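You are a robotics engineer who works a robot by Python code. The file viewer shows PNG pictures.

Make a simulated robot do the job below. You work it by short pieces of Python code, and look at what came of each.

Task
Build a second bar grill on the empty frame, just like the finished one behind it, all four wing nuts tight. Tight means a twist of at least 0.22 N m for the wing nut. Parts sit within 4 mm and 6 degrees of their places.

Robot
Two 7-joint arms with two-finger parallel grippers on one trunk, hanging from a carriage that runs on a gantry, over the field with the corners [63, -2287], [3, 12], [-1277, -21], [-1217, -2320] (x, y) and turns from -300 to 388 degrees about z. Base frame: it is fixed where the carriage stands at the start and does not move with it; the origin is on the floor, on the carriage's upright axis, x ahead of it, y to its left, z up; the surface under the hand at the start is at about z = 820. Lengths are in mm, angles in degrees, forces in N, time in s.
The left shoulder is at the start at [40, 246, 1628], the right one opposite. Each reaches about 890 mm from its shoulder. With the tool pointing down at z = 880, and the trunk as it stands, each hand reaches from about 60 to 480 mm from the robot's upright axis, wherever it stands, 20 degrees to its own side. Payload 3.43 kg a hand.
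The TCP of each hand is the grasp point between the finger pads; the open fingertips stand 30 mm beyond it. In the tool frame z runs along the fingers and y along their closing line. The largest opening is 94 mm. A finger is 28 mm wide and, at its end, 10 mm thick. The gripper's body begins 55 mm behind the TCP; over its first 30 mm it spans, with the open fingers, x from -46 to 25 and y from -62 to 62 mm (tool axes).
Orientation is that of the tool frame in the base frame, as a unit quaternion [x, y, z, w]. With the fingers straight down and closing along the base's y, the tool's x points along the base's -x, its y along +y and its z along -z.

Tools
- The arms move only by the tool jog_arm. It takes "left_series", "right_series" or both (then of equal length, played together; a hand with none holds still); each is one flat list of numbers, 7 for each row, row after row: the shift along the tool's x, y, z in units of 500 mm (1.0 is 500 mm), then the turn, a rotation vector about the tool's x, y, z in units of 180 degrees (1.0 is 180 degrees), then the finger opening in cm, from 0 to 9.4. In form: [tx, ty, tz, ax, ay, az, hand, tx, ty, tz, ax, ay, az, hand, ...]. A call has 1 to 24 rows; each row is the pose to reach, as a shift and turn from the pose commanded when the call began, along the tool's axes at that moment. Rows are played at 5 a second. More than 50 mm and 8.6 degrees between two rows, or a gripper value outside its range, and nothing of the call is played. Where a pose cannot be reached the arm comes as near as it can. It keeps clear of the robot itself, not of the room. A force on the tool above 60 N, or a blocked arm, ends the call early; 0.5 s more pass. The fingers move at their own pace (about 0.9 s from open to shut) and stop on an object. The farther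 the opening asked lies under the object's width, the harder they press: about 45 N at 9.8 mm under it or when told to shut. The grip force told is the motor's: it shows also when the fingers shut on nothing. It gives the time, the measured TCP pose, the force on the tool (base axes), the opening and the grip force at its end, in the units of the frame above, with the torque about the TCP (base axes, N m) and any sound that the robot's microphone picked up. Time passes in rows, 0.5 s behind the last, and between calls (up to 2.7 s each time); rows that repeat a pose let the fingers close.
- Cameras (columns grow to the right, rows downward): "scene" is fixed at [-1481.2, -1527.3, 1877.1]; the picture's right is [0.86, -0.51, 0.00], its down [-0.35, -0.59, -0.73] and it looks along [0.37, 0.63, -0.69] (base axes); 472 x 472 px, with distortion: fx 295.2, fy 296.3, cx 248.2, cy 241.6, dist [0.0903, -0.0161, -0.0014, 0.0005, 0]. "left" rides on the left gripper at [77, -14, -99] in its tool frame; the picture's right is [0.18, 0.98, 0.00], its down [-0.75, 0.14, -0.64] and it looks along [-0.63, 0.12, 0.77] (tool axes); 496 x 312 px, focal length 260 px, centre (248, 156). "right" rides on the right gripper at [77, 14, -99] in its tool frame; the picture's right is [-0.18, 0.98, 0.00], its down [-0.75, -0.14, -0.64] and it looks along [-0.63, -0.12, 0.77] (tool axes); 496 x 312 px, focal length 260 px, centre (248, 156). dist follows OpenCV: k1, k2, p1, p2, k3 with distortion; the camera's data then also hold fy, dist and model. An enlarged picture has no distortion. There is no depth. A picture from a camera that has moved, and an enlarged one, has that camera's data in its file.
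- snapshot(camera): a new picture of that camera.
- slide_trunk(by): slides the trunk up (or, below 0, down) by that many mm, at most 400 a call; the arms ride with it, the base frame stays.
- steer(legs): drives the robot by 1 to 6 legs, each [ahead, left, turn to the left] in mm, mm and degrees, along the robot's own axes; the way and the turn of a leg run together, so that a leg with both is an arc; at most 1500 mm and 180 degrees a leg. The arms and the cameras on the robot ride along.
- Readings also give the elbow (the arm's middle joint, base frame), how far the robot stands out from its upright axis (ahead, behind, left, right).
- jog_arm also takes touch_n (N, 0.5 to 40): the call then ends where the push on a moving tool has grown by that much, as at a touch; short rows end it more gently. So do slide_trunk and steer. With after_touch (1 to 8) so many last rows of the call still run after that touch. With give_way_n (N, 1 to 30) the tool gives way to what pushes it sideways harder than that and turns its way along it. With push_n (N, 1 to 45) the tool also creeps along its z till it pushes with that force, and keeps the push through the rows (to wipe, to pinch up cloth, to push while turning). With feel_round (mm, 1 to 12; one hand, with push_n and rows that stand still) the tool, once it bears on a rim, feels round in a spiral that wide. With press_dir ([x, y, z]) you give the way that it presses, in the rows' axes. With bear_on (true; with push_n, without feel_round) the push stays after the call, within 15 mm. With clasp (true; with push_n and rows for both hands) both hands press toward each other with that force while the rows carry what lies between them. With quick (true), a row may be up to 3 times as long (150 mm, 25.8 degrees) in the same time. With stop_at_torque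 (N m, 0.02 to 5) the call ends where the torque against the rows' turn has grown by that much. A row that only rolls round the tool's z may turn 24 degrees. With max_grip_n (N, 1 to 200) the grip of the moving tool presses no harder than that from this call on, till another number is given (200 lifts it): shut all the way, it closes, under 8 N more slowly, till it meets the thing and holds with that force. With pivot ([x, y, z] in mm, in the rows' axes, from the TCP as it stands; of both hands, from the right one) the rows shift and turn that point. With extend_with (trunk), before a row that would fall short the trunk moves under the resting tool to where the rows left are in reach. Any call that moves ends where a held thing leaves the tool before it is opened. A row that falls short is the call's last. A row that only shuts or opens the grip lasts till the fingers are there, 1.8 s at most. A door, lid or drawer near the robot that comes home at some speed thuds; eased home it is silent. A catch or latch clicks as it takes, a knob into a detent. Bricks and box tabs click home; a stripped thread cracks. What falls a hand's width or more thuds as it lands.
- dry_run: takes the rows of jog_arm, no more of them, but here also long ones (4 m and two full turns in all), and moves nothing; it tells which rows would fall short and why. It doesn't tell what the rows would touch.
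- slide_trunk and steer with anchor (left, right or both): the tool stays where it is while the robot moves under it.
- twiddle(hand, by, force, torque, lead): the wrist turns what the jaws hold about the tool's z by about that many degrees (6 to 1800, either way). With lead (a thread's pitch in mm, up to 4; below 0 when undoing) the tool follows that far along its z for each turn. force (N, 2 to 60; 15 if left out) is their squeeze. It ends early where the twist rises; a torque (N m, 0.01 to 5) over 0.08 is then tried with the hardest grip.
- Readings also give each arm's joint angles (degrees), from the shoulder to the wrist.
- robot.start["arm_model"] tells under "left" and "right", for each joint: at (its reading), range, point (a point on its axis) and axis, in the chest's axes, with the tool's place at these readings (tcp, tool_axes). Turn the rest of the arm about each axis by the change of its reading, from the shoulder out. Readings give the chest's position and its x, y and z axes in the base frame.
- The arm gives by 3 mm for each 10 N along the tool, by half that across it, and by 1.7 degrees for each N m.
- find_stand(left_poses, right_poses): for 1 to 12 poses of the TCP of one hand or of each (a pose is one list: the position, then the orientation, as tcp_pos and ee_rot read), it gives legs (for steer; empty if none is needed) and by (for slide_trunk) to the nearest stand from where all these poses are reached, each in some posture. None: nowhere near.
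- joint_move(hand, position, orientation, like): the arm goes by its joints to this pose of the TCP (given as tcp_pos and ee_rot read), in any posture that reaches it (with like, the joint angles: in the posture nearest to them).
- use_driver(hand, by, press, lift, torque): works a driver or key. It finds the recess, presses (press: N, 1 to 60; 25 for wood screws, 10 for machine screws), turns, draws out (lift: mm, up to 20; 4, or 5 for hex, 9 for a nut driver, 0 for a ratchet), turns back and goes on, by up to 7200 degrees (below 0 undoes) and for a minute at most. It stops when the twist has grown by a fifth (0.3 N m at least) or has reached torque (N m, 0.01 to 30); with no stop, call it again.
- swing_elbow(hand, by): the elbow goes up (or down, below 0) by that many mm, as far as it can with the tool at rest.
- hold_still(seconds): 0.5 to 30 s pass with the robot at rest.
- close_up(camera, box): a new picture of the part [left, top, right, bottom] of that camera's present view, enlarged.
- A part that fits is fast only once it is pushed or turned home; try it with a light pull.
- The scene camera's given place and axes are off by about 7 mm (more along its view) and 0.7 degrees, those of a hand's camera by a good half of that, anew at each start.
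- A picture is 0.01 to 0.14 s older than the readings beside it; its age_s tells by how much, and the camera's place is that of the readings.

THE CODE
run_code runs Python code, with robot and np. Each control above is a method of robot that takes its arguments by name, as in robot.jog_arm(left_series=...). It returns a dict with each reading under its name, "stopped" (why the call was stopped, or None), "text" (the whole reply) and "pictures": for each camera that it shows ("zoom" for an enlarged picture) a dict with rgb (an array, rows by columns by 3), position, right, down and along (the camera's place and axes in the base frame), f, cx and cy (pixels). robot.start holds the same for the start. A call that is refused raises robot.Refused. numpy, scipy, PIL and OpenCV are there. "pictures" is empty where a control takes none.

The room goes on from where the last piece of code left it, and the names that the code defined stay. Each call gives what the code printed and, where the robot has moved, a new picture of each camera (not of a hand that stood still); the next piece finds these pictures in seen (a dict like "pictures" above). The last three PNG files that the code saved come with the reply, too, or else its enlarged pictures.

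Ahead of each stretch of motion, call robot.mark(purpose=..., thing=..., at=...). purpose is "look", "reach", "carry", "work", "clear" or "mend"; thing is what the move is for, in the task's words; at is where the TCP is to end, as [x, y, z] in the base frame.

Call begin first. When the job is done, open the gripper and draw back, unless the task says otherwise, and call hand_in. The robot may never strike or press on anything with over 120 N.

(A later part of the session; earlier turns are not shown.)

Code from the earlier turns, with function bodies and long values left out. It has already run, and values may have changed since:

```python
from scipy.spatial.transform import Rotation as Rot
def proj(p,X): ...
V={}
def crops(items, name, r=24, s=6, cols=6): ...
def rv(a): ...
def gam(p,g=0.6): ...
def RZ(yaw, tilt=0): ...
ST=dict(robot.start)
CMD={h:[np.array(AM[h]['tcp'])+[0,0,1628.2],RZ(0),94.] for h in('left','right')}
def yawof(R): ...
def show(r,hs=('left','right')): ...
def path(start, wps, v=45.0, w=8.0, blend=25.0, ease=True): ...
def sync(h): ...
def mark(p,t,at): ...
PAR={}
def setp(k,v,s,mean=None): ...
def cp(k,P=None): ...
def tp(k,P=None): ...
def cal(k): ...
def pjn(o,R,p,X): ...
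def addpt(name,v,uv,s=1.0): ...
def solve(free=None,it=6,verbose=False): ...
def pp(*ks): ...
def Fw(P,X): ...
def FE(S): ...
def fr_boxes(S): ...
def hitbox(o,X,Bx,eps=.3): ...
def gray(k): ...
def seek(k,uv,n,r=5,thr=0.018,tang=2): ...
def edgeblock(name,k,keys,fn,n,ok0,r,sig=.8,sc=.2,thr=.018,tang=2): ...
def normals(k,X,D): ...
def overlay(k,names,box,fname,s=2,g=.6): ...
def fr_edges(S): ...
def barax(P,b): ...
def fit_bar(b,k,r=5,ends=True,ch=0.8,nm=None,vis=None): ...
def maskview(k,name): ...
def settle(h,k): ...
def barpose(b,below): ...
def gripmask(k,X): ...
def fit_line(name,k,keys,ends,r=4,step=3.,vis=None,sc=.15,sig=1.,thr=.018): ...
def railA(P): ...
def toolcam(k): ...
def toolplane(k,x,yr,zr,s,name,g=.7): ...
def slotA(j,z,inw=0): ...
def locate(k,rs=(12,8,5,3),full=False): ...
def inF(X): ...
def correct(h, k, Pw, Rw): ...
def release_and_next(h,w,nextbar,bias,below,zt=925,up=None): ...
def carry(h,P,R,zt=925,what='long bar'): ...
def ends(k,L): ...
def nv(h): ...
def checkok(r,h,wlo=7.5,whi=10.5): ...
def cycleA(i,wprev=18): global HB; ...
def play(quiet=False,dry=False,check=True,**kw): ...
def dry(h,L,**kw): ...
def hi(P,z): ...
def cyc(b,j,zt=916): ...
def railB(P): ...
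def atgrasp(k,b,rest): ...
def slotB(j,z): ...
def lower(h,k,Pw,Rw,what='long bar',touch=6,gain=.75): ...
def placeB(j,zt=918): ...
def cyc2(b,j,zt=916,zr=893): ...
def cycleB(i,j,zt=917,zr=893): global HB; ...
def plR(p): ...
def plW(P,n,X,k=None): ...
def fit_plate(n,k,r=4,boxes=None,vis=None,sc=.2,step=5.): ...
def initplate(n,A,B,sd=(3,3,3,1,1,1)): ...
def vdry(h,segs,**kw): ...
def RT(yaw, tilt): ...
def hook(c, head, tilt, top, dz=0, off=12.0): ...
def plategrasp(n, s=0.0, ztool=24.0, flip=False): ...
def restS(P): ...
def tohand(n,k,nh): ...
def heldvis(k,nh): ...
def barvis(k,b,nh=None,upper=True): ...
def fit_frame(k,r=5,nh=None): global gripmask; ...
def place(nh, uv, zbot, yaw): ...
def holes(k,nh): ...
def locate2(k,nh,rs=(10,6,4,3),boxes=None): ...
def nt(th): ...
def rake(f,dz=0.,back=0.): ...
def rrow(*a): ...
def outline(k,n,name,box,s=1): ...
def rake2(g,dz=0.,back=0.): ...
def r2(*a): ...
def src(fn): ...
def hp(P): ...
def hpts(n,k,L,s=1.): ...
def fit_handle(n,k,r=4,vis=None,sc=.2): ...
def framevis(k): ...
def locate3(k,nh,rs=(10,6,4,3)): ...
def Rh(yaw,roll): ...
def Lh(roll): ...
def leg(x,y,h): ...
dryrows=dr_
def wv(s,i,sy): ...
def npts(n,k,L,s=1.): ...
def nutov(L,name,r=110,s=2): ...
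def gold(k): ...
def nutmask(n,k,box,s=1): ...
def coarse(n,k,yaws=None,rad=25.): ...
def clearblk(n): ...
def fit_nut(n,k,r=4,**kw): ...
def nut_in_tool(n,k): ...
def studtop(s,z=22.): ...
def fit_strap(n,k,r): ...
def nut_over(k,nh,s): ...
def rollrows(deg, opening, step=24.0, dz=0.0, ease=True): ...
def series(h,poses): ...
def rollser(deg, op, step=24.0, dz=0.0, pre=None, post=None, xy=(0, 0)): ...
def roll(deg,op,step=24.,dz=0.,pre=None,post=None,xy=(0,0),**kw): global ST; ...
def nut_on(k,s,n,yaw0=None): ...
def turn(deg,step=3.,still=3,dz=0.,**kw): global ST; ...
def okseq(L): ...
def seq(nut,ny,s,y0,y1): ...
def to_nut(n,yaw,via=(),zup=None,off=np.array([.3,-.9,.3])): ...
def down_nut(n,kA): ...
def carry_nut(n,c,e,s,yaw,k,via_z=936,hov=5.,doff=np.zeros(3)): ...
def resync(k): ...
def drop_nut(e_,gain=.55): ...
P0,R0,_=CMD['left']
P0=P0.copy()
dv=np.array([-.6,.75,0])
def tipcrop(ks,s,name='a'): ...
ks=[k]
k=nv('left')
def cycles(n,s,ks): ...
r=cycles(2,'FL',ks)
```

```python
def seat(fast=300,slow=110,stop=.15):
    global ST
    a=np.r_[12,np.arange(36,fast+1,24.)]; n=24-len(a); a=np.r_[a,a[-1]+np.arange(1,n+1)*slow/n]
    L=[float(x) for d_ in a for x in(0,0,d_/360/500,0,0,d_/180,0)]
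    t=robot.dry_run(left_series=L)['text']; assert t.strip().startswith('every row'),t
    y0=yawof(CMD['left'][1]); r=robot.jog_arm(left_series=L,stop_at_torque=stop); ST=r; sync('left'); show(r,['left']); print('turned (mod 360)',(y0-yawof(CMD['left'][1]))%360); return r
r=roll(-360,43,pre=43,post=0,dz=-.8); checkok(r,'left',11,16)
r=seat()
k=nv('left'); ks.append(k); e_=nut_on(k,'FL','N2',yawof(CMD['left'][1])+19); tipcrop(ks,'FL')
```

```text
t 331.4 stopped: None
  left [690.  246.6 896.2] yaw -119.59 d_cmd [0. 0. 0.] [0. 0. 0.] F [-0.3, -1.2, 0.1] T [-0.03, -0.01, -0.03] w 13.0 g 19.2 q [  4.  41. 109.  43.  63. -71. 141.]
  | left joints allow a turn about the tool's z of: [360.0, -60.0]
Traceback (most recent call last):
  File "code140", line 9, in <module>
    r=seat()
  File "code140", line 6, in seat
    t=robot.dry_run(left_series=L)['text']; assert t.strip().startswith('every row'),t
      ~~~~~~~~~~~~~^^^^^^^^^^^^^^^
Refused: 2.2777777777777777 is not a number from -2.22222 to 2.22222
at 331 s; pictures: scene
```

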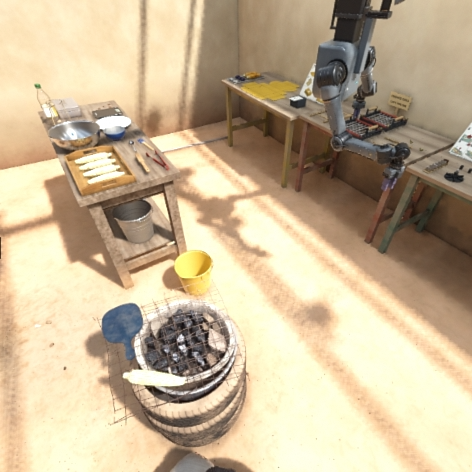

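```python
r=seat(fast=300,slow=99)
k=nv('left'); ks.append(k); e_=nut_on(k,'FL','N2',yawof(CMD['left'][1])+19); tipcrop(ks,'FL')
```

```text
t 336.5 stopped: stopped in row 22 (left hand): the torque grew by the amount asked; the commanded pose is now the measured one
  left [690.2 247.7 895. ] yaw -134.97 d_cmd [0. 0. 0.] [0. 0. 0.] F [0.3, -0.3, -0.2] T [0.02, -0.05, -0.08] w 12.9 g 18.8 q [-36.  41.  83.  37. -71. -47. -85.]
  | left joints allow a turn about the tool's z of: [130.0, -360.0] | stopped in row 22 (left hand): the torque grew by the amount asked; the commanded pose is now the measured one
turned (mod 360) 15.387039293859246
L101 [57, 8, 0] pose [689.03 247.55 895.05] yaw -134.93 minus cmd [-1.17 -0.15  0.05] [-0.02  0.12  0.04] d [-0.57 -0.51  0.5  -0.02  0.03 -0.03] sd [0.15 0.16 0.35 0.08 0.08 0.04]
  N2 49 bottom minus stud top [ -0.66   0.31 -15.28] +- [0.18 0.27 0.47] yaw -119.6 lag 15.4 in tool [-2.58  0.4  33.46]
at 337 s; pictures: scene, left, a.png
```

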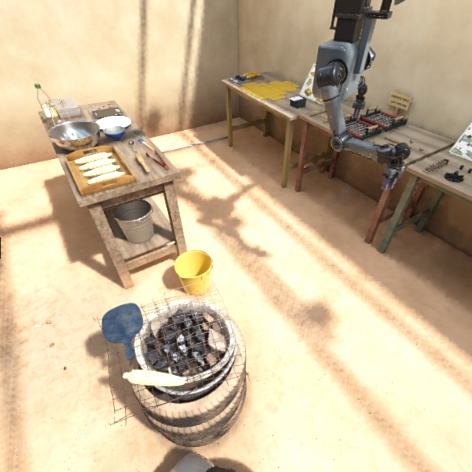

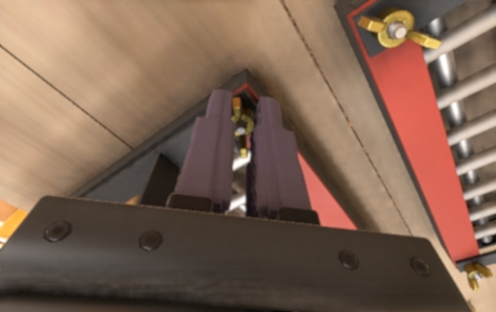

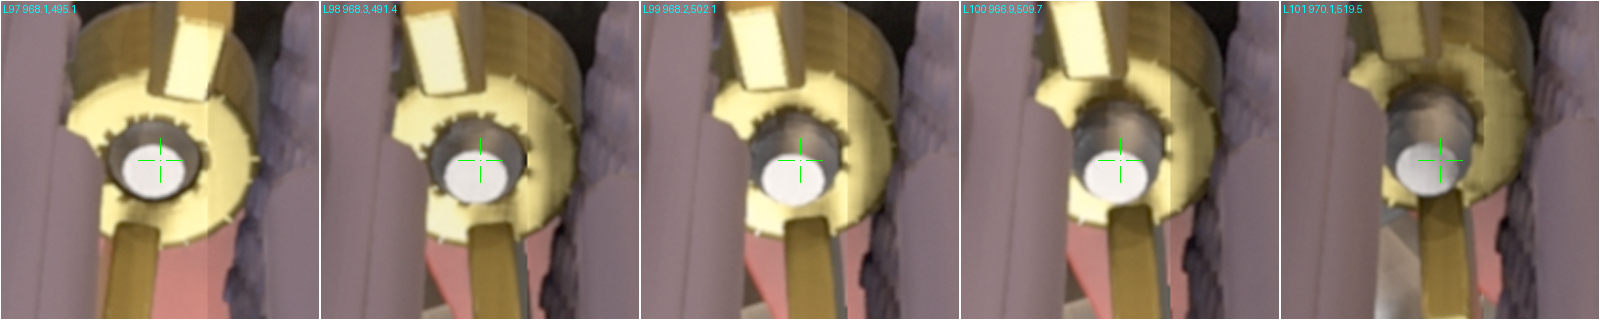

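```python
def tighten(first=25):
    r=turn(first,step=2.5,still=0,stop_at_torque=.6)
    for i in range(3):
        t=r['left_wrist_torque'][2]
        if t>=.29 or r['stopped']: break
        r=turn(float(np.clip((.35-t)/.022,3,9)),step=2.,still=0,stop_at_torque=.35)
    return r
r=tighten(); print(r['text'][-200:])
k=nv('left'); ks.append(k); e_=nut_on(k,'FL','N2',yawof(CMD['left'][1])+20); nutov([('N2',k)],'b',r=190,s=2)
```

```text
t 339.5 stopped: None
  left [690.3 247.3 895. ] yaw -158.80 d_cmd [0. 0. 0.] [0. 0. 0.] F [2.1, -0.6, 1.0] T [-0.11, -0.1, 0.32] w 13.2 g 20.3 q [ -39.   43.   76.   36.  -71.  -38. -104.]
  | left joints allow a turn about the tool's z of: [100.0, -360.0]
, heading: [-0.7, -124.3, -67.6]
stands out: [566.0, 190.0, 883.0, 370.0]
chest position: [-0.8, -122.5, 1417.0]
chest axes: [[0.3824, -0.924, 0.0003], [0.924, 0.3824, 0.0002], [-0.0003, 0.0002, 1.0]]
L102 [72, 38, 7] pose [689.19 246.41 895.4 ] yaw -158.75 minus cmd [-1.11 -0.89  0.4 ] [-0.02  0.02  0.05] d [-1.13 -1.15  0.58  0.01  0.04  0.05] sd [0.13 0.12 0.24 0.05 0.08 0.03]
  N2 40 bottom minus stud top [ -0.42  -0.17 -14.16] +- [0.28 0.2  0.51] yaw -141.1 lag 17.7 in tool [-1.85  0.62 32.7 ]
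at 340 s; pictures: scene, left, b.png
```

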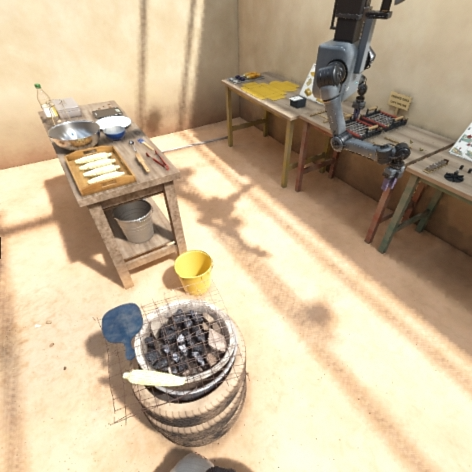

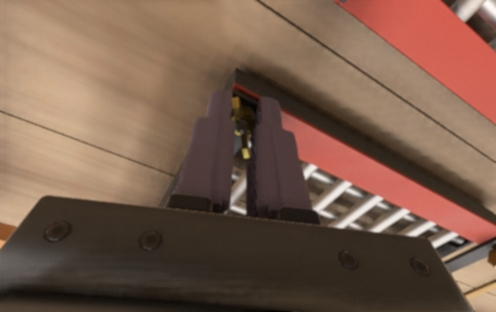

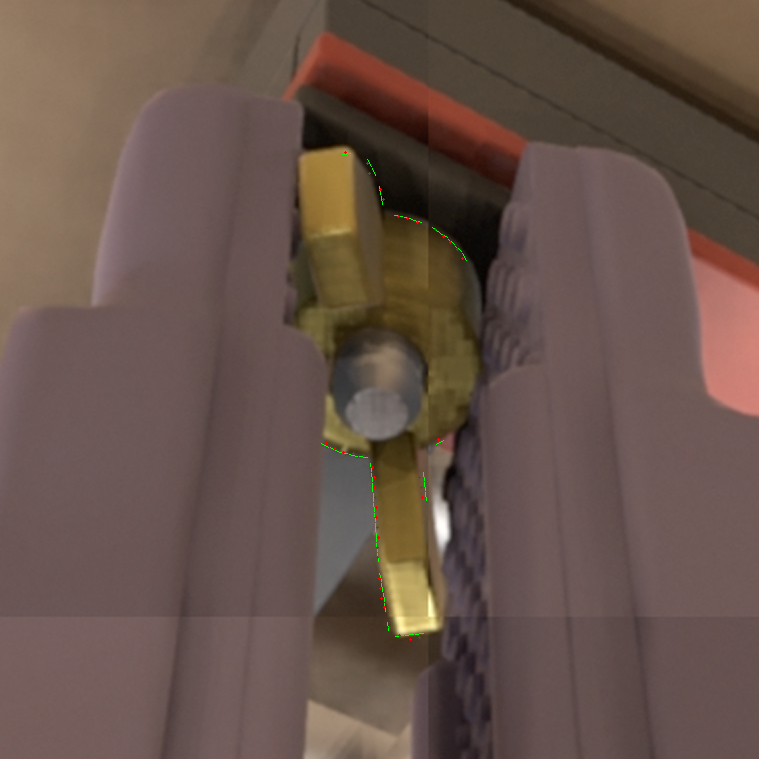

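```python
def series(h,poses):
    P0,R0,_=CMD[h]; out=[]; pv=np.zeros(3)
    for P,R,g in poses:
        v=Rot.from_matrix(R0.T@R).as_rotvec(); a=np.linalg.norm(v)
        if a>1e-6:
            c=[v*(1+2*np.pi*m/a) for m in(0,-1)]; v=min(c,key=lambda x:np.linalg.norm(x-pv))
        pv=v; out+=list(R0.T@(P-P0)/500)+list(v/np.pi)+[min(max(g/10,0),9.4)]
    return [float(x) for x in out]
def pathy(P0,R0,y0,g0,wps,w=8.3,**kw):
    # wps: (pos, unwrapped yaw, opening, speed); the start's small tilt fades out over the first rows
    L=path([P0,RZ(0),g0],[(p,RZ((y-y0)/4),g,v) for p,y,g,v in wps],w=w/4,**kw); tv=Rot.from_matrix(R0@RZ(y0).T).as_rotvec(degrees=True)
    return [(p,rv(tv*max(0,1-(i+1)/4))@RZ(y0+4*yawof(R)),g) for i,(p,R,g) in enumerate(L)]
def release():
    P0,R0,_=CMD['left']; mark('clear','wing nut',P0+[0,0,40]); r=play(left=[(P0,R0,26)]); sync('left'); return r
def to_nut2(n,yaw,y0,mids,off=np.array([0,0,0.]),zup=45,quick=True):
    P0,R0,_=CMD['left']; P0=P0.copy(); y0=y0+(yawof(R0)-y0+180)%360-180; A=np.array([*PAR[n][:2],884.])-off
    rows=pathy(P0,R0,y0,26,[(P0+[0,0,22],y0,26,14),(P0+[0,0,zup],y0+4,26,25)]+mids+[(A+[0,0,28],yaw-2,24,42),(A,yaw,24,14)],w=17 if quick else 8.3,blend=20)
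    for p in rows: print(p[0],round(yawof(p[1]),1))
    mark('reach','wing nut',[*PAR[n][:2],852])
    r=play(left=rows,**({'quick':True} if quick else {})); assert not r['stopped']
    k=nv('left'); clearblk(n); PAR[n][2]=821.1; setp(n,PAR[n],[5,5,.4,30,.1,.1]); print(len(rows),coarse(n,k,yaws=PAR[n][3]+np.arange(-16,17,2.),rad=12),PAR[n])
    for r_ in(6,4,3): c=fit_nut(n,k,r_); solve(free=[n])
    pp(n); nut_in_tool(n,k); nutov([(n,k)],'b',r=150,s=2); return k
release()
kA=to_nut2('NC',67,-159,[(np.array([748,-150,938.]),20,24,45)])
```

```text
t 340.6 stopped: None
  left [689.5 246.4 894.9] yaw -159.49 d_cmd [-0.8 -0.9 -0.1] [ 0.34  0.06 -0.7 ] F [0.9, -0.1, 0.1] T [0.03, 0.01, 0.0] w 26.1 g 0.1 q [ -39.   42.   76.   37.  -71.  -39. -104.]
  | left joints allow a turn about the tool's z of: [100.0, -360.0]
[689.5  246.4  902.19] -159.5
[689.5  246.4  917.15] -159.0
[690.61 238.87 938.17] -152.5
[695.88 203.18 939.69] -136.4
[701.24 166.83 939.52] -120.3
[706.61 130.48 939.34] -104.2
[711.97  94.12 939.17] -88.1
[717.34  57.77 939.  ] -72.0
[722.7   21.42 938.82] -55.9
[728.07 -14.94 938.65] -39.8
[733.43 -51.29 938.47] -23.7
[738.8  -87.64 938.3 ] -7.6
[ 744.16 -123.99  938.12] 8.5
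[ 750.05 -161.91  935.2 ] 24.5
[ 756.6  -200.28  926.83] 39.3
[ 763.14 -238.57  918.32] 54.1
[ 767.79 -265.8   904.38] 65.1
[ 768.   -267.    889.96] 66.6
[ 768. -267.  884.] 67.0
t 344.8 stopped: None
  left [ 767.4 -267.2  885. ] yaw 66.59 d_cmd [-0.6 -0.2  1. ] [ 0.    0.   -0.41] F [0.2, -0.7, 0.4] T [0.01, 0.0, -0.01] w 24.3 g 0.0 q [ 34.  46.  -1.  25. -64. -47. 162.]
  | left joints allow a turn about the tool's z of: [360.0, -220.0]
19 0.92 [ 769.45 -267.69  821.1    67.      0.      0.  ]
NC [ 769.34 -267.8   821.42   66.23   -0.     -0.04] +- [0.06 0.16 0.32 0.17 0.1  0.1 ]
  nut bottom in tool [-0.42 -2.55 63.18] yaw,pitch,roll [-0.39  0.01  0.13]
at 345 s; pictures: scene, left, b.png
```

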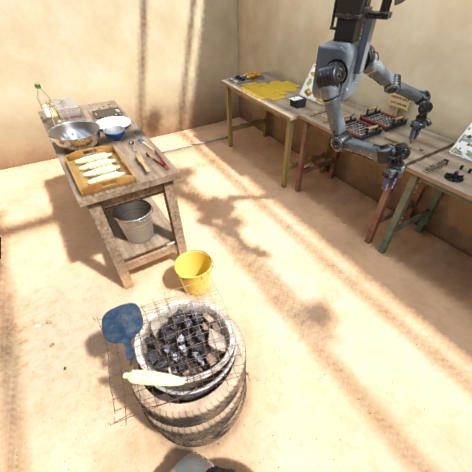

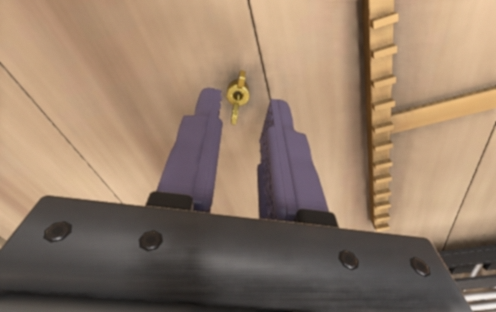

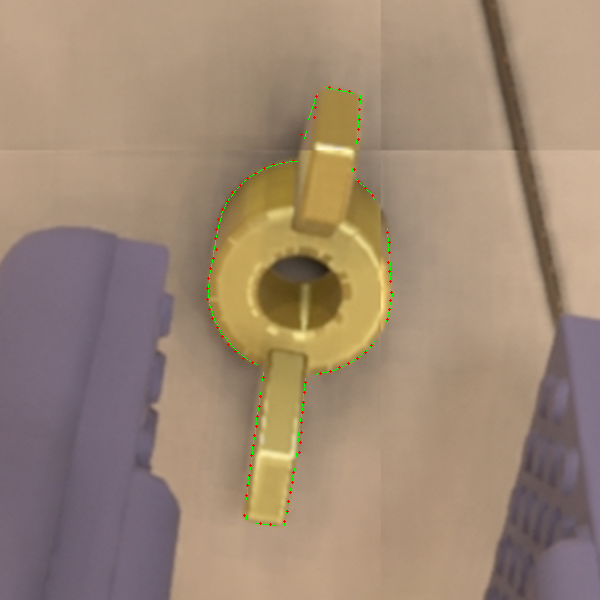

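```python
def carry_rows(P0,R0,y0,Pc,y1,via_z=936,mids=None,w=15):
    u=(Pc-P0)*[1,1,0]; u/=np.linalg.norm(u)
    return pathy(P0,R0,y0,0,[(P0+[0,0,14],y0,0,14),(hi(P0+25*u,via_z),y0+(y1-y0)*.12,0,32)]+(mids or [])+[(hi(Pc-6*u,via_z),y1-(y1-y0)*.03,0,42),(Pc,y1,0,10)],w=w,blend=22)
N=np.array([769.3,-267.8,852.7]); Pc=studtop('NL')+[0,0,37]
for y1 in(265,250,230):
    rows=[(N+[0,0,10],RZ(66.3),24),(N,RZ(66.3),24)]+carry_rows(N,RZ(66.3),66.3,Pc,y1,via_z=955)+[(Pc-[0,0,20],RZ(y1),0)]
    print(y1,len(rows),dryrows(rows)['text'][:300])
print(ST['left_elbow'])
```

```text
265 25 every row is in reach
250 25 every row is in reach
230 25 every row is in reach
[527.5, -118.1, 1237.1]
at 345 s; pictures: scene
```

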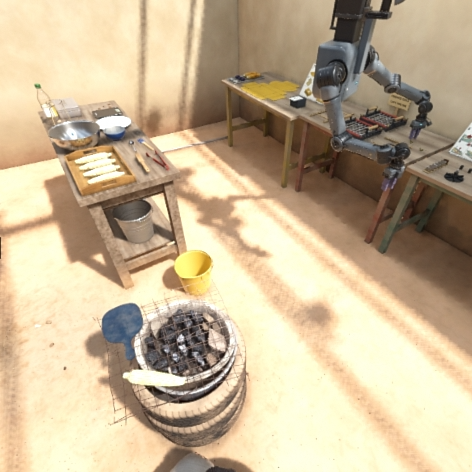

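```python
k,c,e=down_nut('NC',kA)
```

```text
t 346.8 stopped: None
  left [ 768.9 -265.9  852.7] yaw 66.59 d_cmd [-1.51  1.69  0.39] [ 0.03  0.09 -0.03] F [-0.5, -0.3, 0.6] T [0.01, 0.01, -0.01] w 24.3 g 0.0 q [ 37.  42.   5.  14. -50. -50. 144.]
  | left joints allow a turn about the tool's z of: [310.0, -140.0]
NC [ 768.76 -267.23  821.4    66.39   -0.03   -0.06] +- [0.29 0.32 0.29 0.13 0.1  0.09]
  nut bottom in tool [-0.05  0.2  31.25] yaw,pitch,roll [-0.19 -0.02  0.14]
at 347 s; pictures: scene, left, b.png
```

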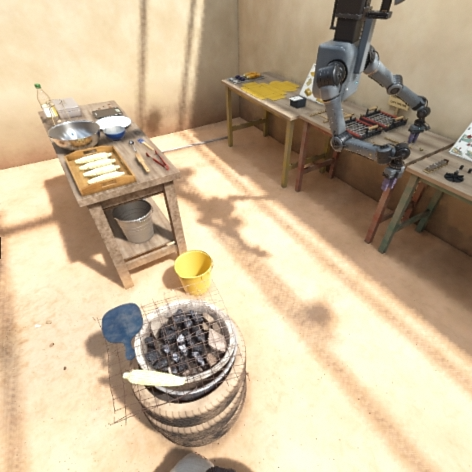

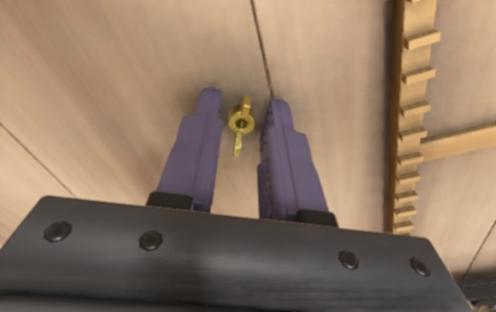

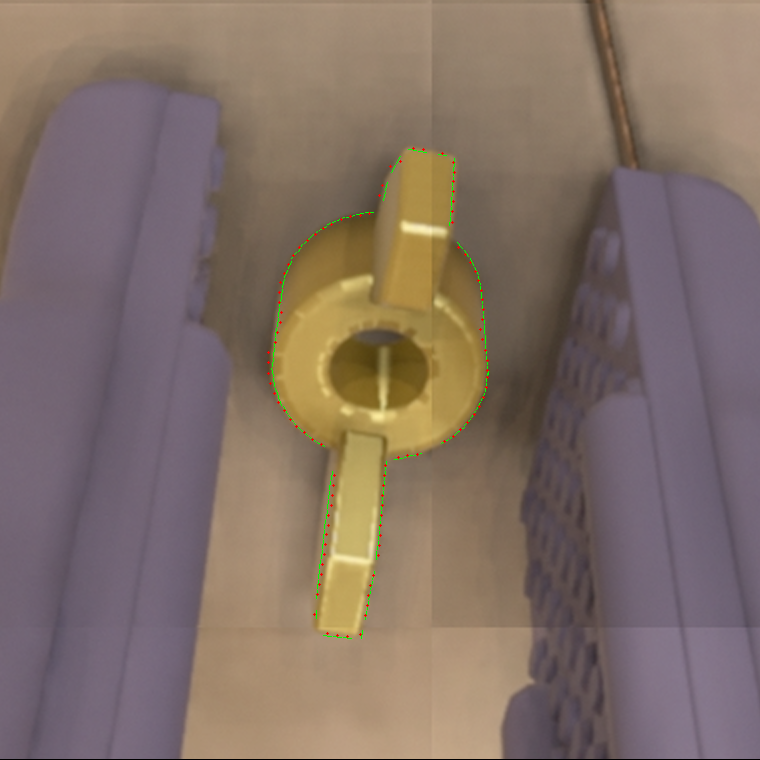

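```python
def carry_nut2(n,c,e,s,y0,y1,k,via_z=957,hov=5.5,doff=np.zeros(3),mids=None):
    T,Rt=tp(k); off=T-CMD['left'][0]+doff; P0,R0,_=CMD['left']; P0=P0.copy(); y0=y0+(yawof(R0)-y0+180)%360-180
    P=studtop(s)+[0,.4,c[2]+hov]; rows=carry_rows(P0,R0,y0,P-off,y1,via_z,mids)
    t=dryrows(rows)['text']; assert t.strip().startswith('every'),t
    r=play(left=[(P0,R0,0)],max_grip_n=20); checkok(r,'left',11,16)
    setp(n+'h',[c[0],-.3,-c[2],0,e[1],0],[.3,.5,.4,2,1.5,1])
    mark('carry','wing nut',P-[0,0,hov+9.5])
    r=play(left=rows,quick=True); checkok(r,'left',11,16); print(len(rows),r['left_elbow'])
    k=nv('left'); return k,nut_over(k,n+'h',s)
k,e_=carry_nut2('NC',c,e,'NL',66,266,k,doff=np.array([.8,-.3,.3]))
```

```text
t 348.1 stopped: None
  left [ 769.3 -267.5  851.3] yaw 66.59 d_cmd [-1.11  0.09 -1.01] [ 0.03  0.09 -0.03] F [0.8, 0.3, -0.5] T [-0.02, 0.01, 0.0] w 13.3 g 18.5 q [ 37.  42.   5.  14. -49. -50. 143.]
  | left joints allow a turn about the tool's z of: [310.0, -140.0]
t 353.0 stopped: None
  left [464.2 240.  912.6] yaw -94.21 d_cmd [-0.74 -0.02 -0.38] [ 0.09  0.24 -0.21] F [-0.5, -0.6, 0.6] T [-0.04, 0.02, -0.02] w 13.3 g 18.8 q [ -12.   -2.   99.   96.   65. -104.  170.]
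  | left joints allow a turn about the tool's z of: [360.0, -10.0]
22 [232.9, 14.5, 1085.6]
L105 [69, 72, 23] pose [463.71 240.31 912.34] yaw -94.24 minus cmd [-1.23  0.29 -0.63] [ 0.03  0.26 -0.24] d [ 0.05  0.24 -0.47 -0.01  0.05 -0.08] sd [0.15 0.11 0.24 0.07 0.06 0.04]
NCh [ -0.15  -0.41 -31.15  -0.39   0.9   -0.2 ] +- [0.18 0.09 0.27 0.16 0.43 0.38]
64 nut bottom minus stud top (frame axes) [-0.29  0.63  4.32] lean [0.15 0.88]
at 353 s; pictures: scene, left, a.png, b.png
```

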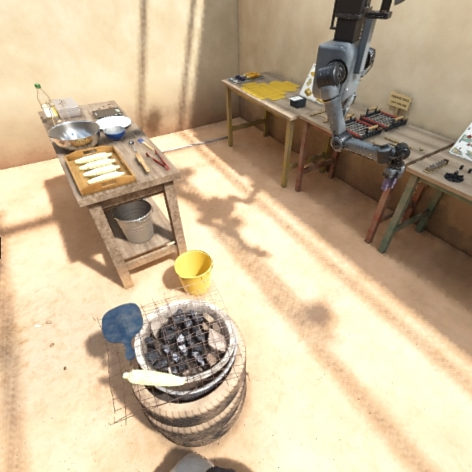

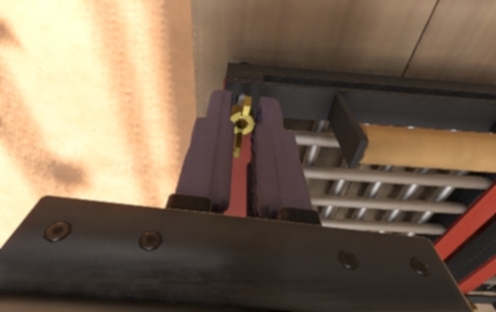

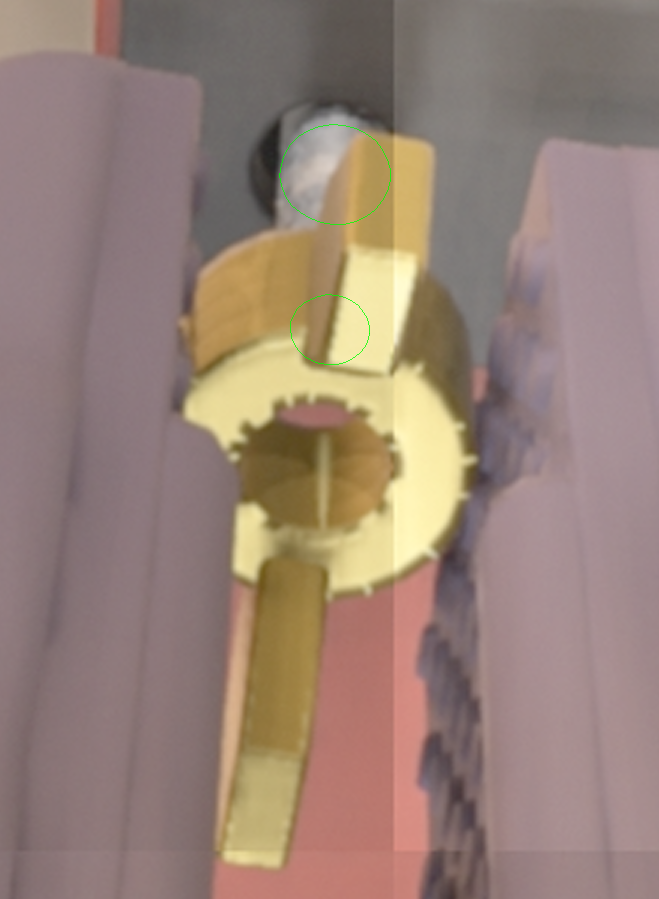

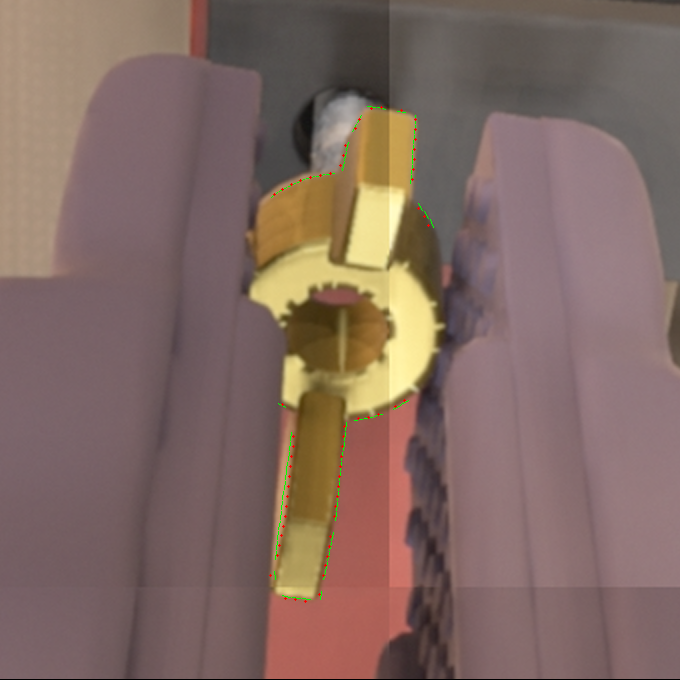

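```python
def drop_nut(e_,aim=(0,.5),gain=.55):
    P0,R0,_=CMD['left']; P0=P0.copy(); dv=-gain*(rv([0,0,PAR['F'][3]])@np.array([e_[0]-aim[0],e_[1]-aim[1],0])); h=e_[2]
    ds=[h*.45,h-.7,h+.8,h+2.3,h+4.5,h+6.5,h+8,h+9,h+10,h+11,h+12]
    mark('carry','wing nut',P0+dv-[0,0,h+9.5])
    r=play(left=[(P0+dv-[0,0,d_],R0,0) for d_ in ds],touch_n=4.5)
    if r['stopped']: CMD['left'][0]=np.array(r['left_tcp_pos'])
    return r
r=drop_nut(e_)
k=nv('left'); e_=nut_over(k,'NCh','NL')
for d_ in(380,399): print(robot.dry_run(left_series=rollser(d_,0))['text'][:300])
```

```text
t 354.8 stopped: stopped in row 6 (left hand): the force on the tool changed by as much as was asked; the commanded pose now lies on the row's line, as far along as the tool got
  left [464.4 240.6 905.9] yaw -94.30 d_cmd [-0.7   0.65  9.25] [ 0.09  0.24 -0.3 ] F [-0.4, -0.6, -0.8] T [-0.02, -0.02, 0.02] w 13.3 g 18.8 q [ -11.   -1.  100.   94.   65. -102.  169.]
  | left joints allow a turn about the tool's z of: [360.0, -10.0] | stopped in row 6 (left hand): the force on the tool changed by as much as was asked; the commanded pose now lies on the row's line, as far along as the tool got
L106 [73, 74, 18] pose [464.46 240.27 906.7 ] yaw -94.30 minus cmd [ 0.06 -0.33  0.8 ] [-0.06  0.26 -0.3 ] d [ 0.19 -0.44  0.19 -0.08  0.02 -0.04] sd [0.14 0.11 0.23 0.07 0.06 0.04]
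NCh [ -0.18  -0.37 -31.09  -0.31   1.64  -0.19] +- [0.18 0.08 0.26 0.17 0.42 0.37]
66 nut bottom minus stud top (frame axes) [ 0.42  0.5  -1.25] lean [0.24 1.7 ]
every row is in reach
every row is in reach
at 355 s; pictures: scene, left, a.png, b.png
```

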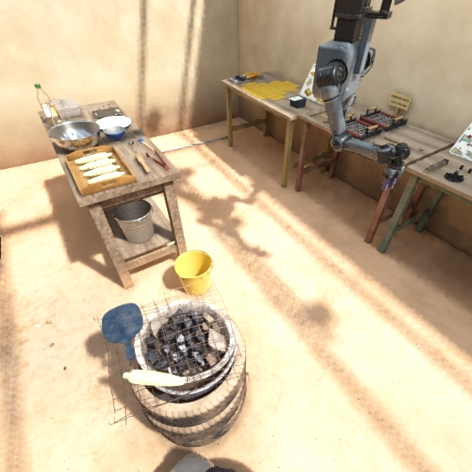

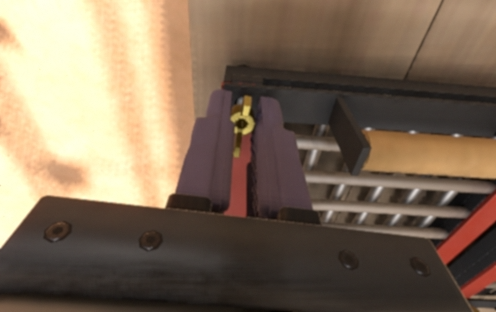

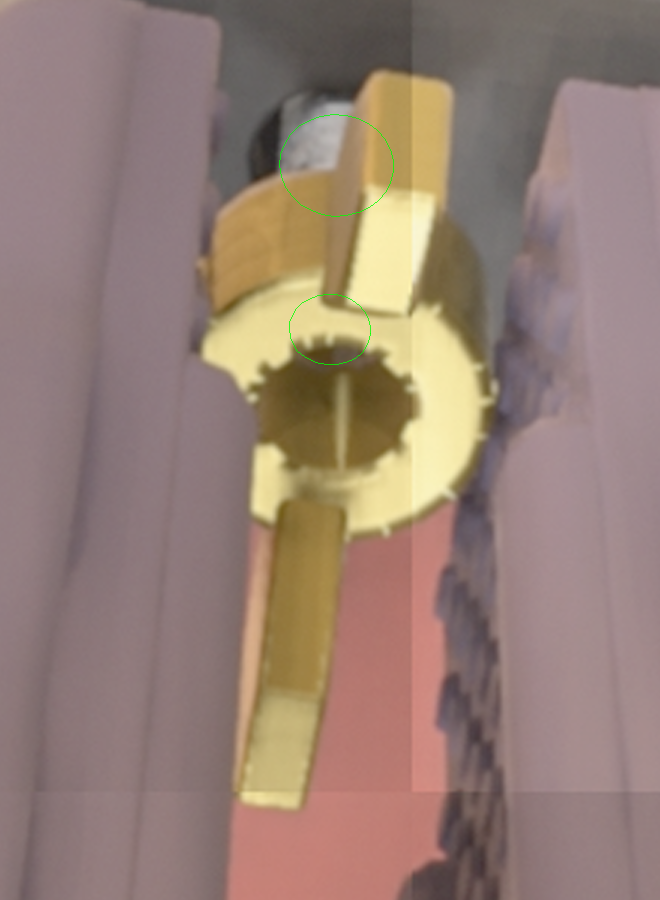

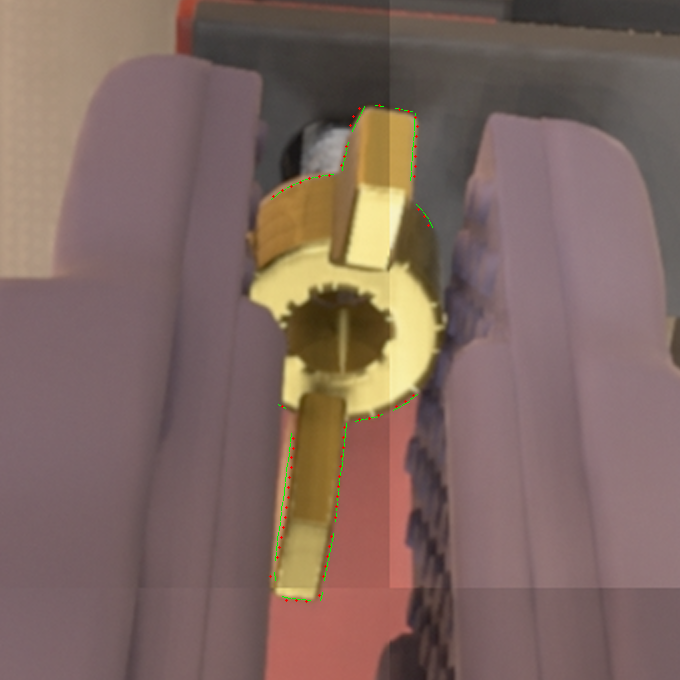

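```python
P0,R0,_=CMD['left']; P0=P0.copy(); dv=np.array([-.45,0,0])
mark('carry','wing nut',P0+dv-[0,0,8.3])
r=play(left=[(P0+dv-[0,0,d_],R0,0) for d_ in (.3,1,2,3,4.5,6,7,8,9,10)],touch_n=5)
if r['stopped']: CMD['left'][0]=np.array(r['left_tcp_pos'])
k=nv('left'); e_=nut_over(k,'NCh','NL')
```

```text
t 357.2 stopped: stopped in row 10 (left hand): the force on the tool changed by as much as was asked; the commanded pose now lies on the row's line, as far along as the tool got
  left [465.3 239.2 898.5] yaw -94.30 d_cmd [ 1.35 -1.4   2.6 ] [-0.23  0.25 -0.3 ] F [-1.5, -2.3, 2.1] T [-0.09, 0.01, 0.01] w 13.3 g 19.0 q [ -10.   -0.  102.   93.   65. -101.  167.]
  | left joints allow a turn about the tool's z of: [360.0, -10.0] | stopped in row 10 (left hand): the force on the tool changed by as much as was asked; the commanded pose now lies on the row's line, as far along as the tool got
L107 [78, 62, 16] pose [464.33 240.06 898.28] yaw -94.31 minus cmd [-0.97  0.86 -0.22] [-0.21  0.27 -0.31] d [ 0.3   0.41 -0.45  0.01  0.05 -0.05] sd [0.14 0.11 0.23 0.07 0.06 0.04]
NCh [ -0.25  -0.41 -31.14  -1.25   1.27  -0.97] +- [0.18 0.09 0.26 0.17 0.42 0.39]
66 nut bottom minus stud top (frame axes) [ 0.31  0.13 -9.72] lean [-0.54  1.58]
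at 357 s; pictures: scene, left, a.png, b.png
```

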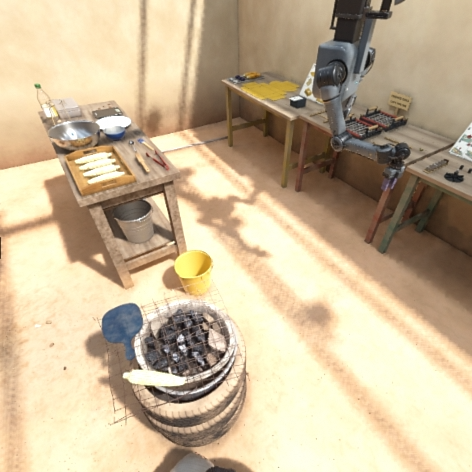

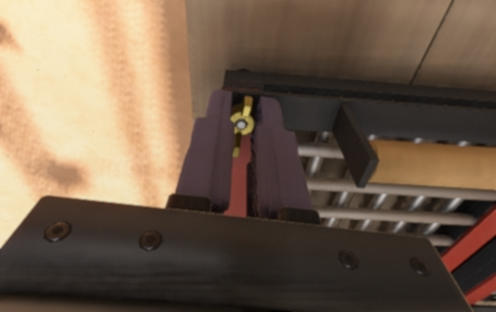

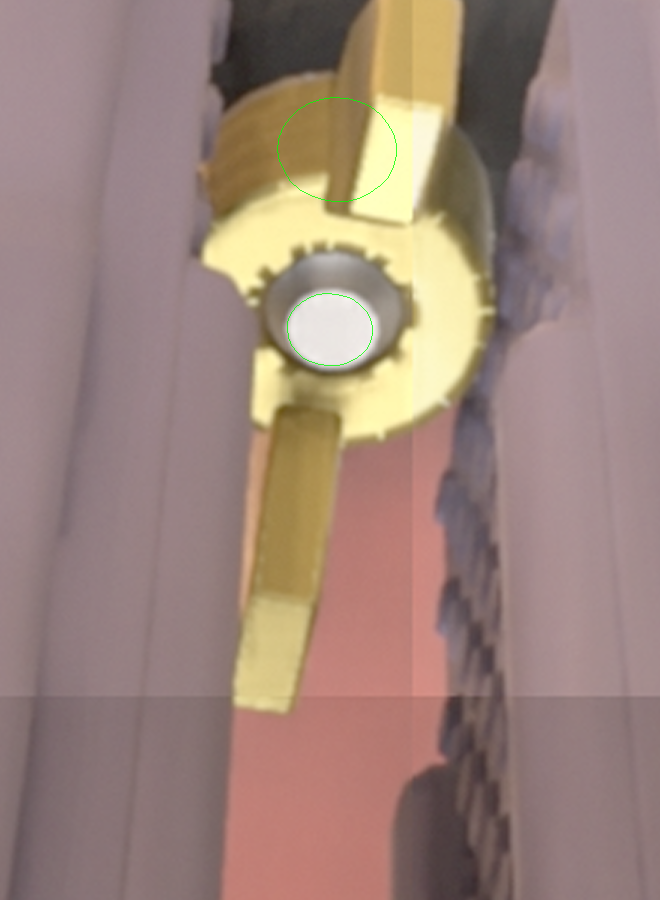

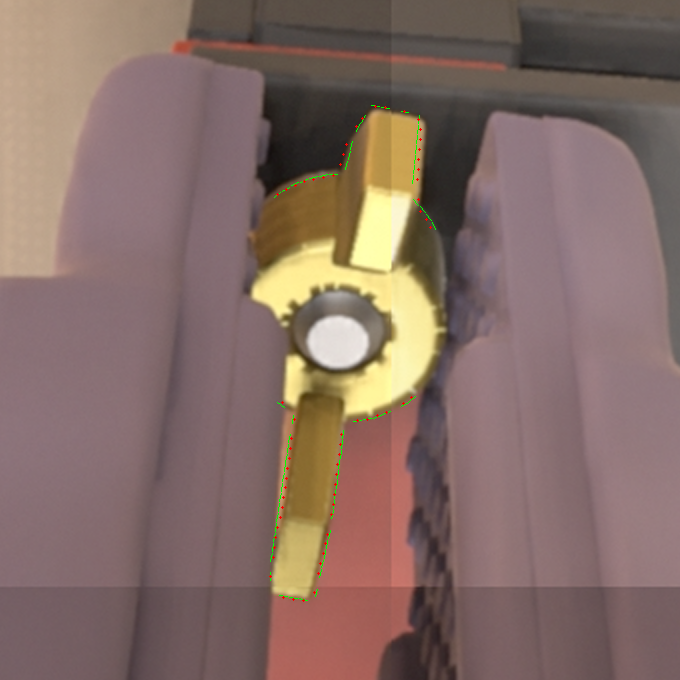

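```python
ks=[k]; mark('work','wing nut',studtop('NL')+[0,0,31.5-14])
r=roll(385,0,push_n=3,stop_at_torque=.15); assert not r['stopped']
k=nv('left'); ks.append(k); e_=nut_on(k,'NL','N3',yawof(CMD['left'][1])+19); tipcrop(ks,'NL'); print(r['left_elbow'])
```

```text
t 361.7 stopped: None
  left [464.6 238.7 897.8] yaw -119.07 d_cmd [0. 0. 0.] [0. 0. 0.] F [-2.3, -6.5, 1.5] T [-0.17, 0.08, 0.06] w 12.9 g 18.1 q [   6.   14.  148.   88.  -85. -105. -115.]
  | left joints allow a turn about the tool's z of: [50.0, -360.0]
L108 [49, 145, 20] pose [463.57 238.85 897.58] yaw -119.05 minus cmd [-1.03  0.15 -0.22] [-0.05  0.08  0.03] d [-0.3   0.18 -0.16 -0.05  0.03 -0.01] sd [0.17 0.09 0.19 0.05 0.06 0.05]
  N3 52 bottom minus stud top [  0.03   0.67 -10.49] +- [0.1  0.27 0.44] yaw -100.0 lag 19.0 in tool [ 1.79 -0.03 31.19]
[335.6, -34.6, 1092.4]
at 362 s; pictures: scene, left, a.png
```

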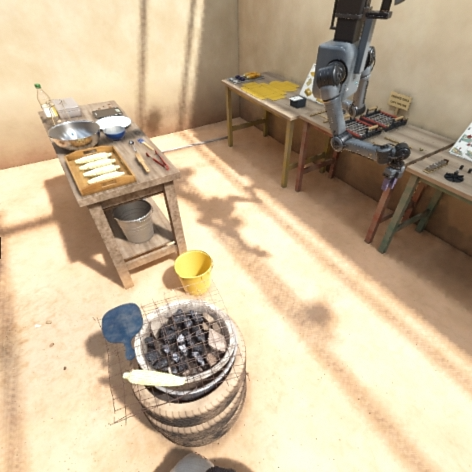

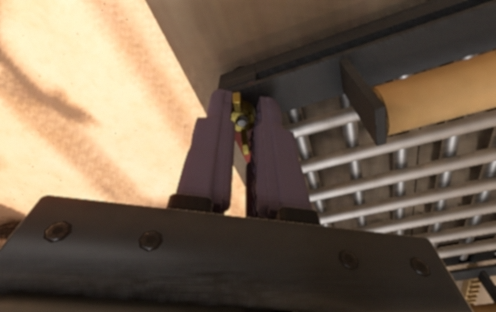

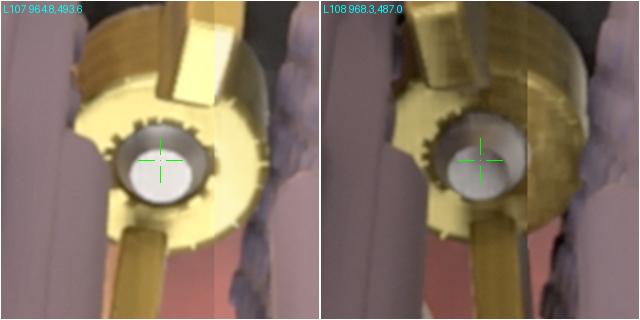

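```python
r=cycles(2,'NL',ks)
```

```text
t 369.1 stopped: None
  left [463.5 240.6 898.8] yaw -119.33 d_cmd [0. 0. 0.] [0. 0. 0.] F [-0.8, -0.2, -0.9] T [0.0, 0.02, -0.01] w 12.9 g 18.9 q [ -10.   -0.  102.   92.   67. -101.  140.]
  | left joints allow a turn about the tool's z of: [360.0, -40.0]
t 372.7 stopped: None
  left [464.2 240.1 896.3] yaw -119.33 d_cmd [0. 0. 0.] [0. 0. 0.] F [0.2, -1.8, 0.5] T [-0.05, -0.05, 0.02] w 12.9 g 18.8 q [   4.    7.  139.   93.  -60. -100. -131.]
  | left joints allow a turn about the tool's z of: [50.0, -360.0]
L109 [42, 143, 20] pose [464.48 241.09 896.92] yaw -119.27 minus cmd [0.28 0.99 0.62] [-0.06  0.03  0.06] d [ 0.05  0.03  0.48 -0.11 -0.01 -0.02] sd [0.17 0.1  0.21 0.05 0.06 0.05]
t 379.0 stopped: None
  left [464.1 239.9 896.3] yaw -119.07 d_cmd [0. 0. 0.] [0. 0. 0.] F [0.9, -1.2, 0.7] T [0.0, -0.06, 0.0] w 12.9 g 19.9 q [ -10.   -0.  101.   92.   68. -100.  140.]
  | left joints allow a turn about the tool's z of: [360.0, -40.0]
t 382.6 stopped: None
  left [465.1 240.7 896.3] yaw -119.07 d_cmd [0. 0. 0.] [0. 0. 0.] F [0.8, -0.4, 0.9] T [0.04, -0.1, -0.03] w 12.8 g 19.3 q [   4.    7.  139.   93.  -62.  -99. -129.]
  | left joints allow a turn about the tool's z of: [50.0, -360.0]
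L110 [49, 142, 18] pose [464.71 240.72 896.4 ] yaw -119.11 minus cmd [-0.39  0.02  0.1 ] [-0.01 -0.01 -0.03] d [-0.19  0.09 -0.12 -0.05 -0.03 -0.04] sd [0.18 0.09 0.2  0.05 0.06 0.05]
at 383 s; pictures: scene, a.png
```

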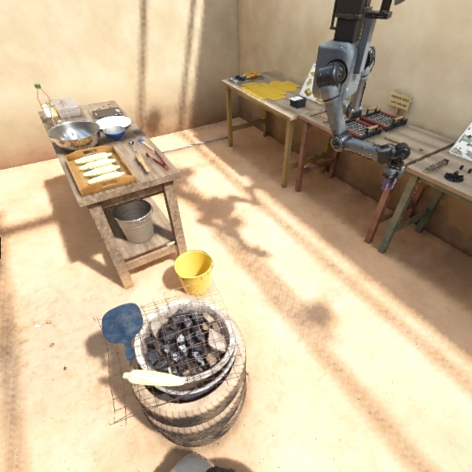

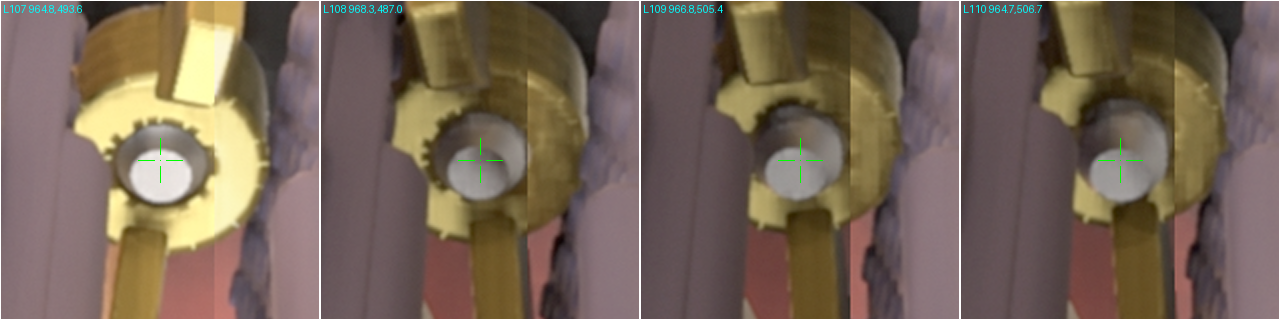

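```python
r=roll(-360,43,pre=43,post=0); checkok(r,'left',11,16)
r=seat(fast=300,slow=90)
if r['stopped']: r=tighten(25)
k=nv('left'); ks.append(k); e_=nut_on(k,'NL','N3',yawof(CMD['left'][1])+19); tipcrop(ks,'NL')
```

```text
t 389.2 stopped: None
  left [465.1 240.7 896.6] yaw -119.07 d_cmd [0. 0. 0.] [0. 0. 0.] F [-0.1, 0.3, 0.2] T [0.03, 0.05, 0.01] w 12.8 g 19.8 q [ -10.    0.  101.   92.   70. -101.  138.]
  | left joints allow a turn about the tool's z of: [360.0, -40.0]
t 394.5 stopped: stopped in row 23 (left hand): the torque grew by the amount asked; the commanded pose is now the measured one
  left [464.4 239.1 894.5] yaw -129.94 d_cmd [0. 0. 0.] [0. 0. 0.] F [0.2, -3.1, 0.9] T [-0.06, 0.0, -0.06] w 12.8 g 19.4 q [   5.    9.  142.   92.  -68. -101. -136.]
  | left joints allow a turn about the tool's z of: [40.0, -360.0] | stopped in row 23 (left hand): the torque grew by the amount asked; the commanded pose is now the measured one
turned (mod 360) 10.870150234295565
t 397.7 stopped: None
  left [464.4 238.9 894.5] yaw -154.10 d_cmd [0. 0. 0.] [0. 0. 0.] F [-0.3, -4.4, 1.7] T [-0.03, -0.08, 0.36] w 13.1 g 20.6 q [   5.   10.  143.   91.  -71. -101. -159.]
  | left joints allow a turn about the tool's z of: [20.0, -360.0]
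L111 [41, 104, 17] pose [465.2  240.51 895.28] yaw -153.96 minus cmd [0.8  1.61 0.78] [-0.24 -0.01  0.13] d [ 0.93  0.28 -0.04 -0.12 -0.03  0.06] sd [0.14 0.08 0.19 0.05 0.07 0.04]
  N3 36 bottom minus stud top [ -0.12  -0.7  -15.56] +- [0.29 0.24 0.57] yaw -134.9 lag 19.1 in tool [-1.62  0.65 33.99]
at 398 s; pictures: scene, left, a.png
```

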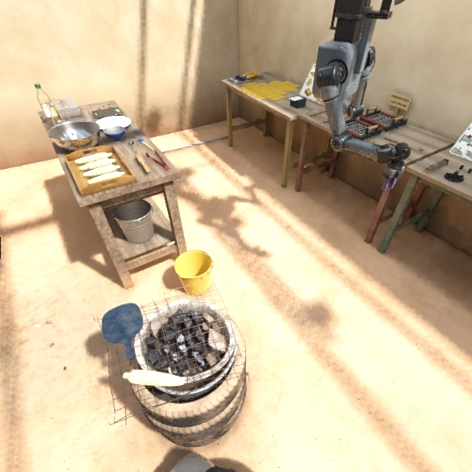

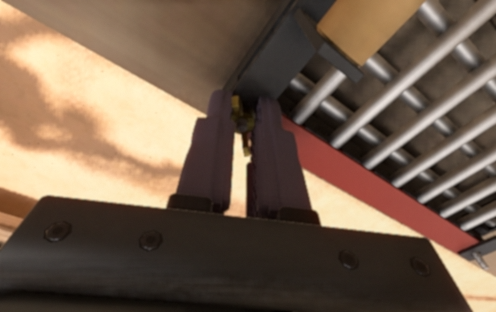

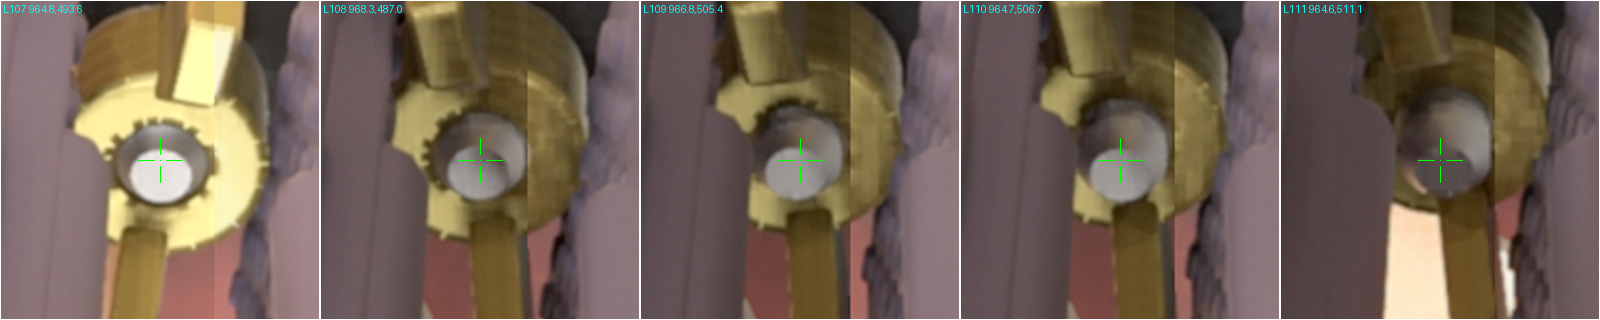

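```python
release(); P0,R0,_=CMD['left']; P0=P0.copy()
setp('ND',[718.6,-390.9,821.2,90,0,0],[5,5,.4,30,.1,.1])
cand=[]
for kk in V:
    try:
        if V[kk]['cam']=='scene' and kk!='S200': continue
        c_=cal(kk); u,v=proj(c_,PAR['ND'][:3]); dd=(PAR['ND'][:3]-c_['position'])@c_['along']; Hh,Ww=V[kk]['rgb'].shape[:2]
        if dd>50 and 50<u<Ww-50 and 50<v<Hh-50 and not gripmask(kk,PAR['ND'][None,:3])[0]: cand.append((dd/c_['f'],kk,u,v))
    except Exception as ex: pass
cand.sort(); print([(round(a,2),b) for a,b,_,_ in cand])
for a,kk,u,v in cand[:4]:
    PAR['ND'][:2]=718.6,-390.9; print(kk,coarse('ND',kk,rad=10),PAR['ND'][:4])
crops([(kk,u,v,kk) for a,kk,u,v in cand[:4]],'a',r=80,s=2)
```

```text
t 399.3 stopped: None
  left [464.1 239.1 894.5] yaw -153.76 d_cmd [-0.3  0.2  0. ] [-0.4  -0.32  0.34] F [-0.3, 0.4, 0.2] T [0.04, -0.01, -0.01] w 25.8 g 0.0 q [   5.   10.  143.   91.  -71. -101. -159.]
  | left joints allow a turn about the tool's z of: [20.0, -360.0]
[(np.float64(0.24), 'L47'), (np.float64(0.53), 'R0'), (np.float64(0.56), 'R1'), (np.float64(0.95), 'S200')]
L47 0.92 [ 720.16 -389.98  821.2    76.  ]
R0 0.85 [ 718.6 -390.9  821.2   78. ]
R1 0.83 [ 718.6 -390.9  821.2   76. ]
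S200 0.64 [ 716.82 -392.2   821.2    74.  ]
at 399 s; pictures: scene, left, a.png
```

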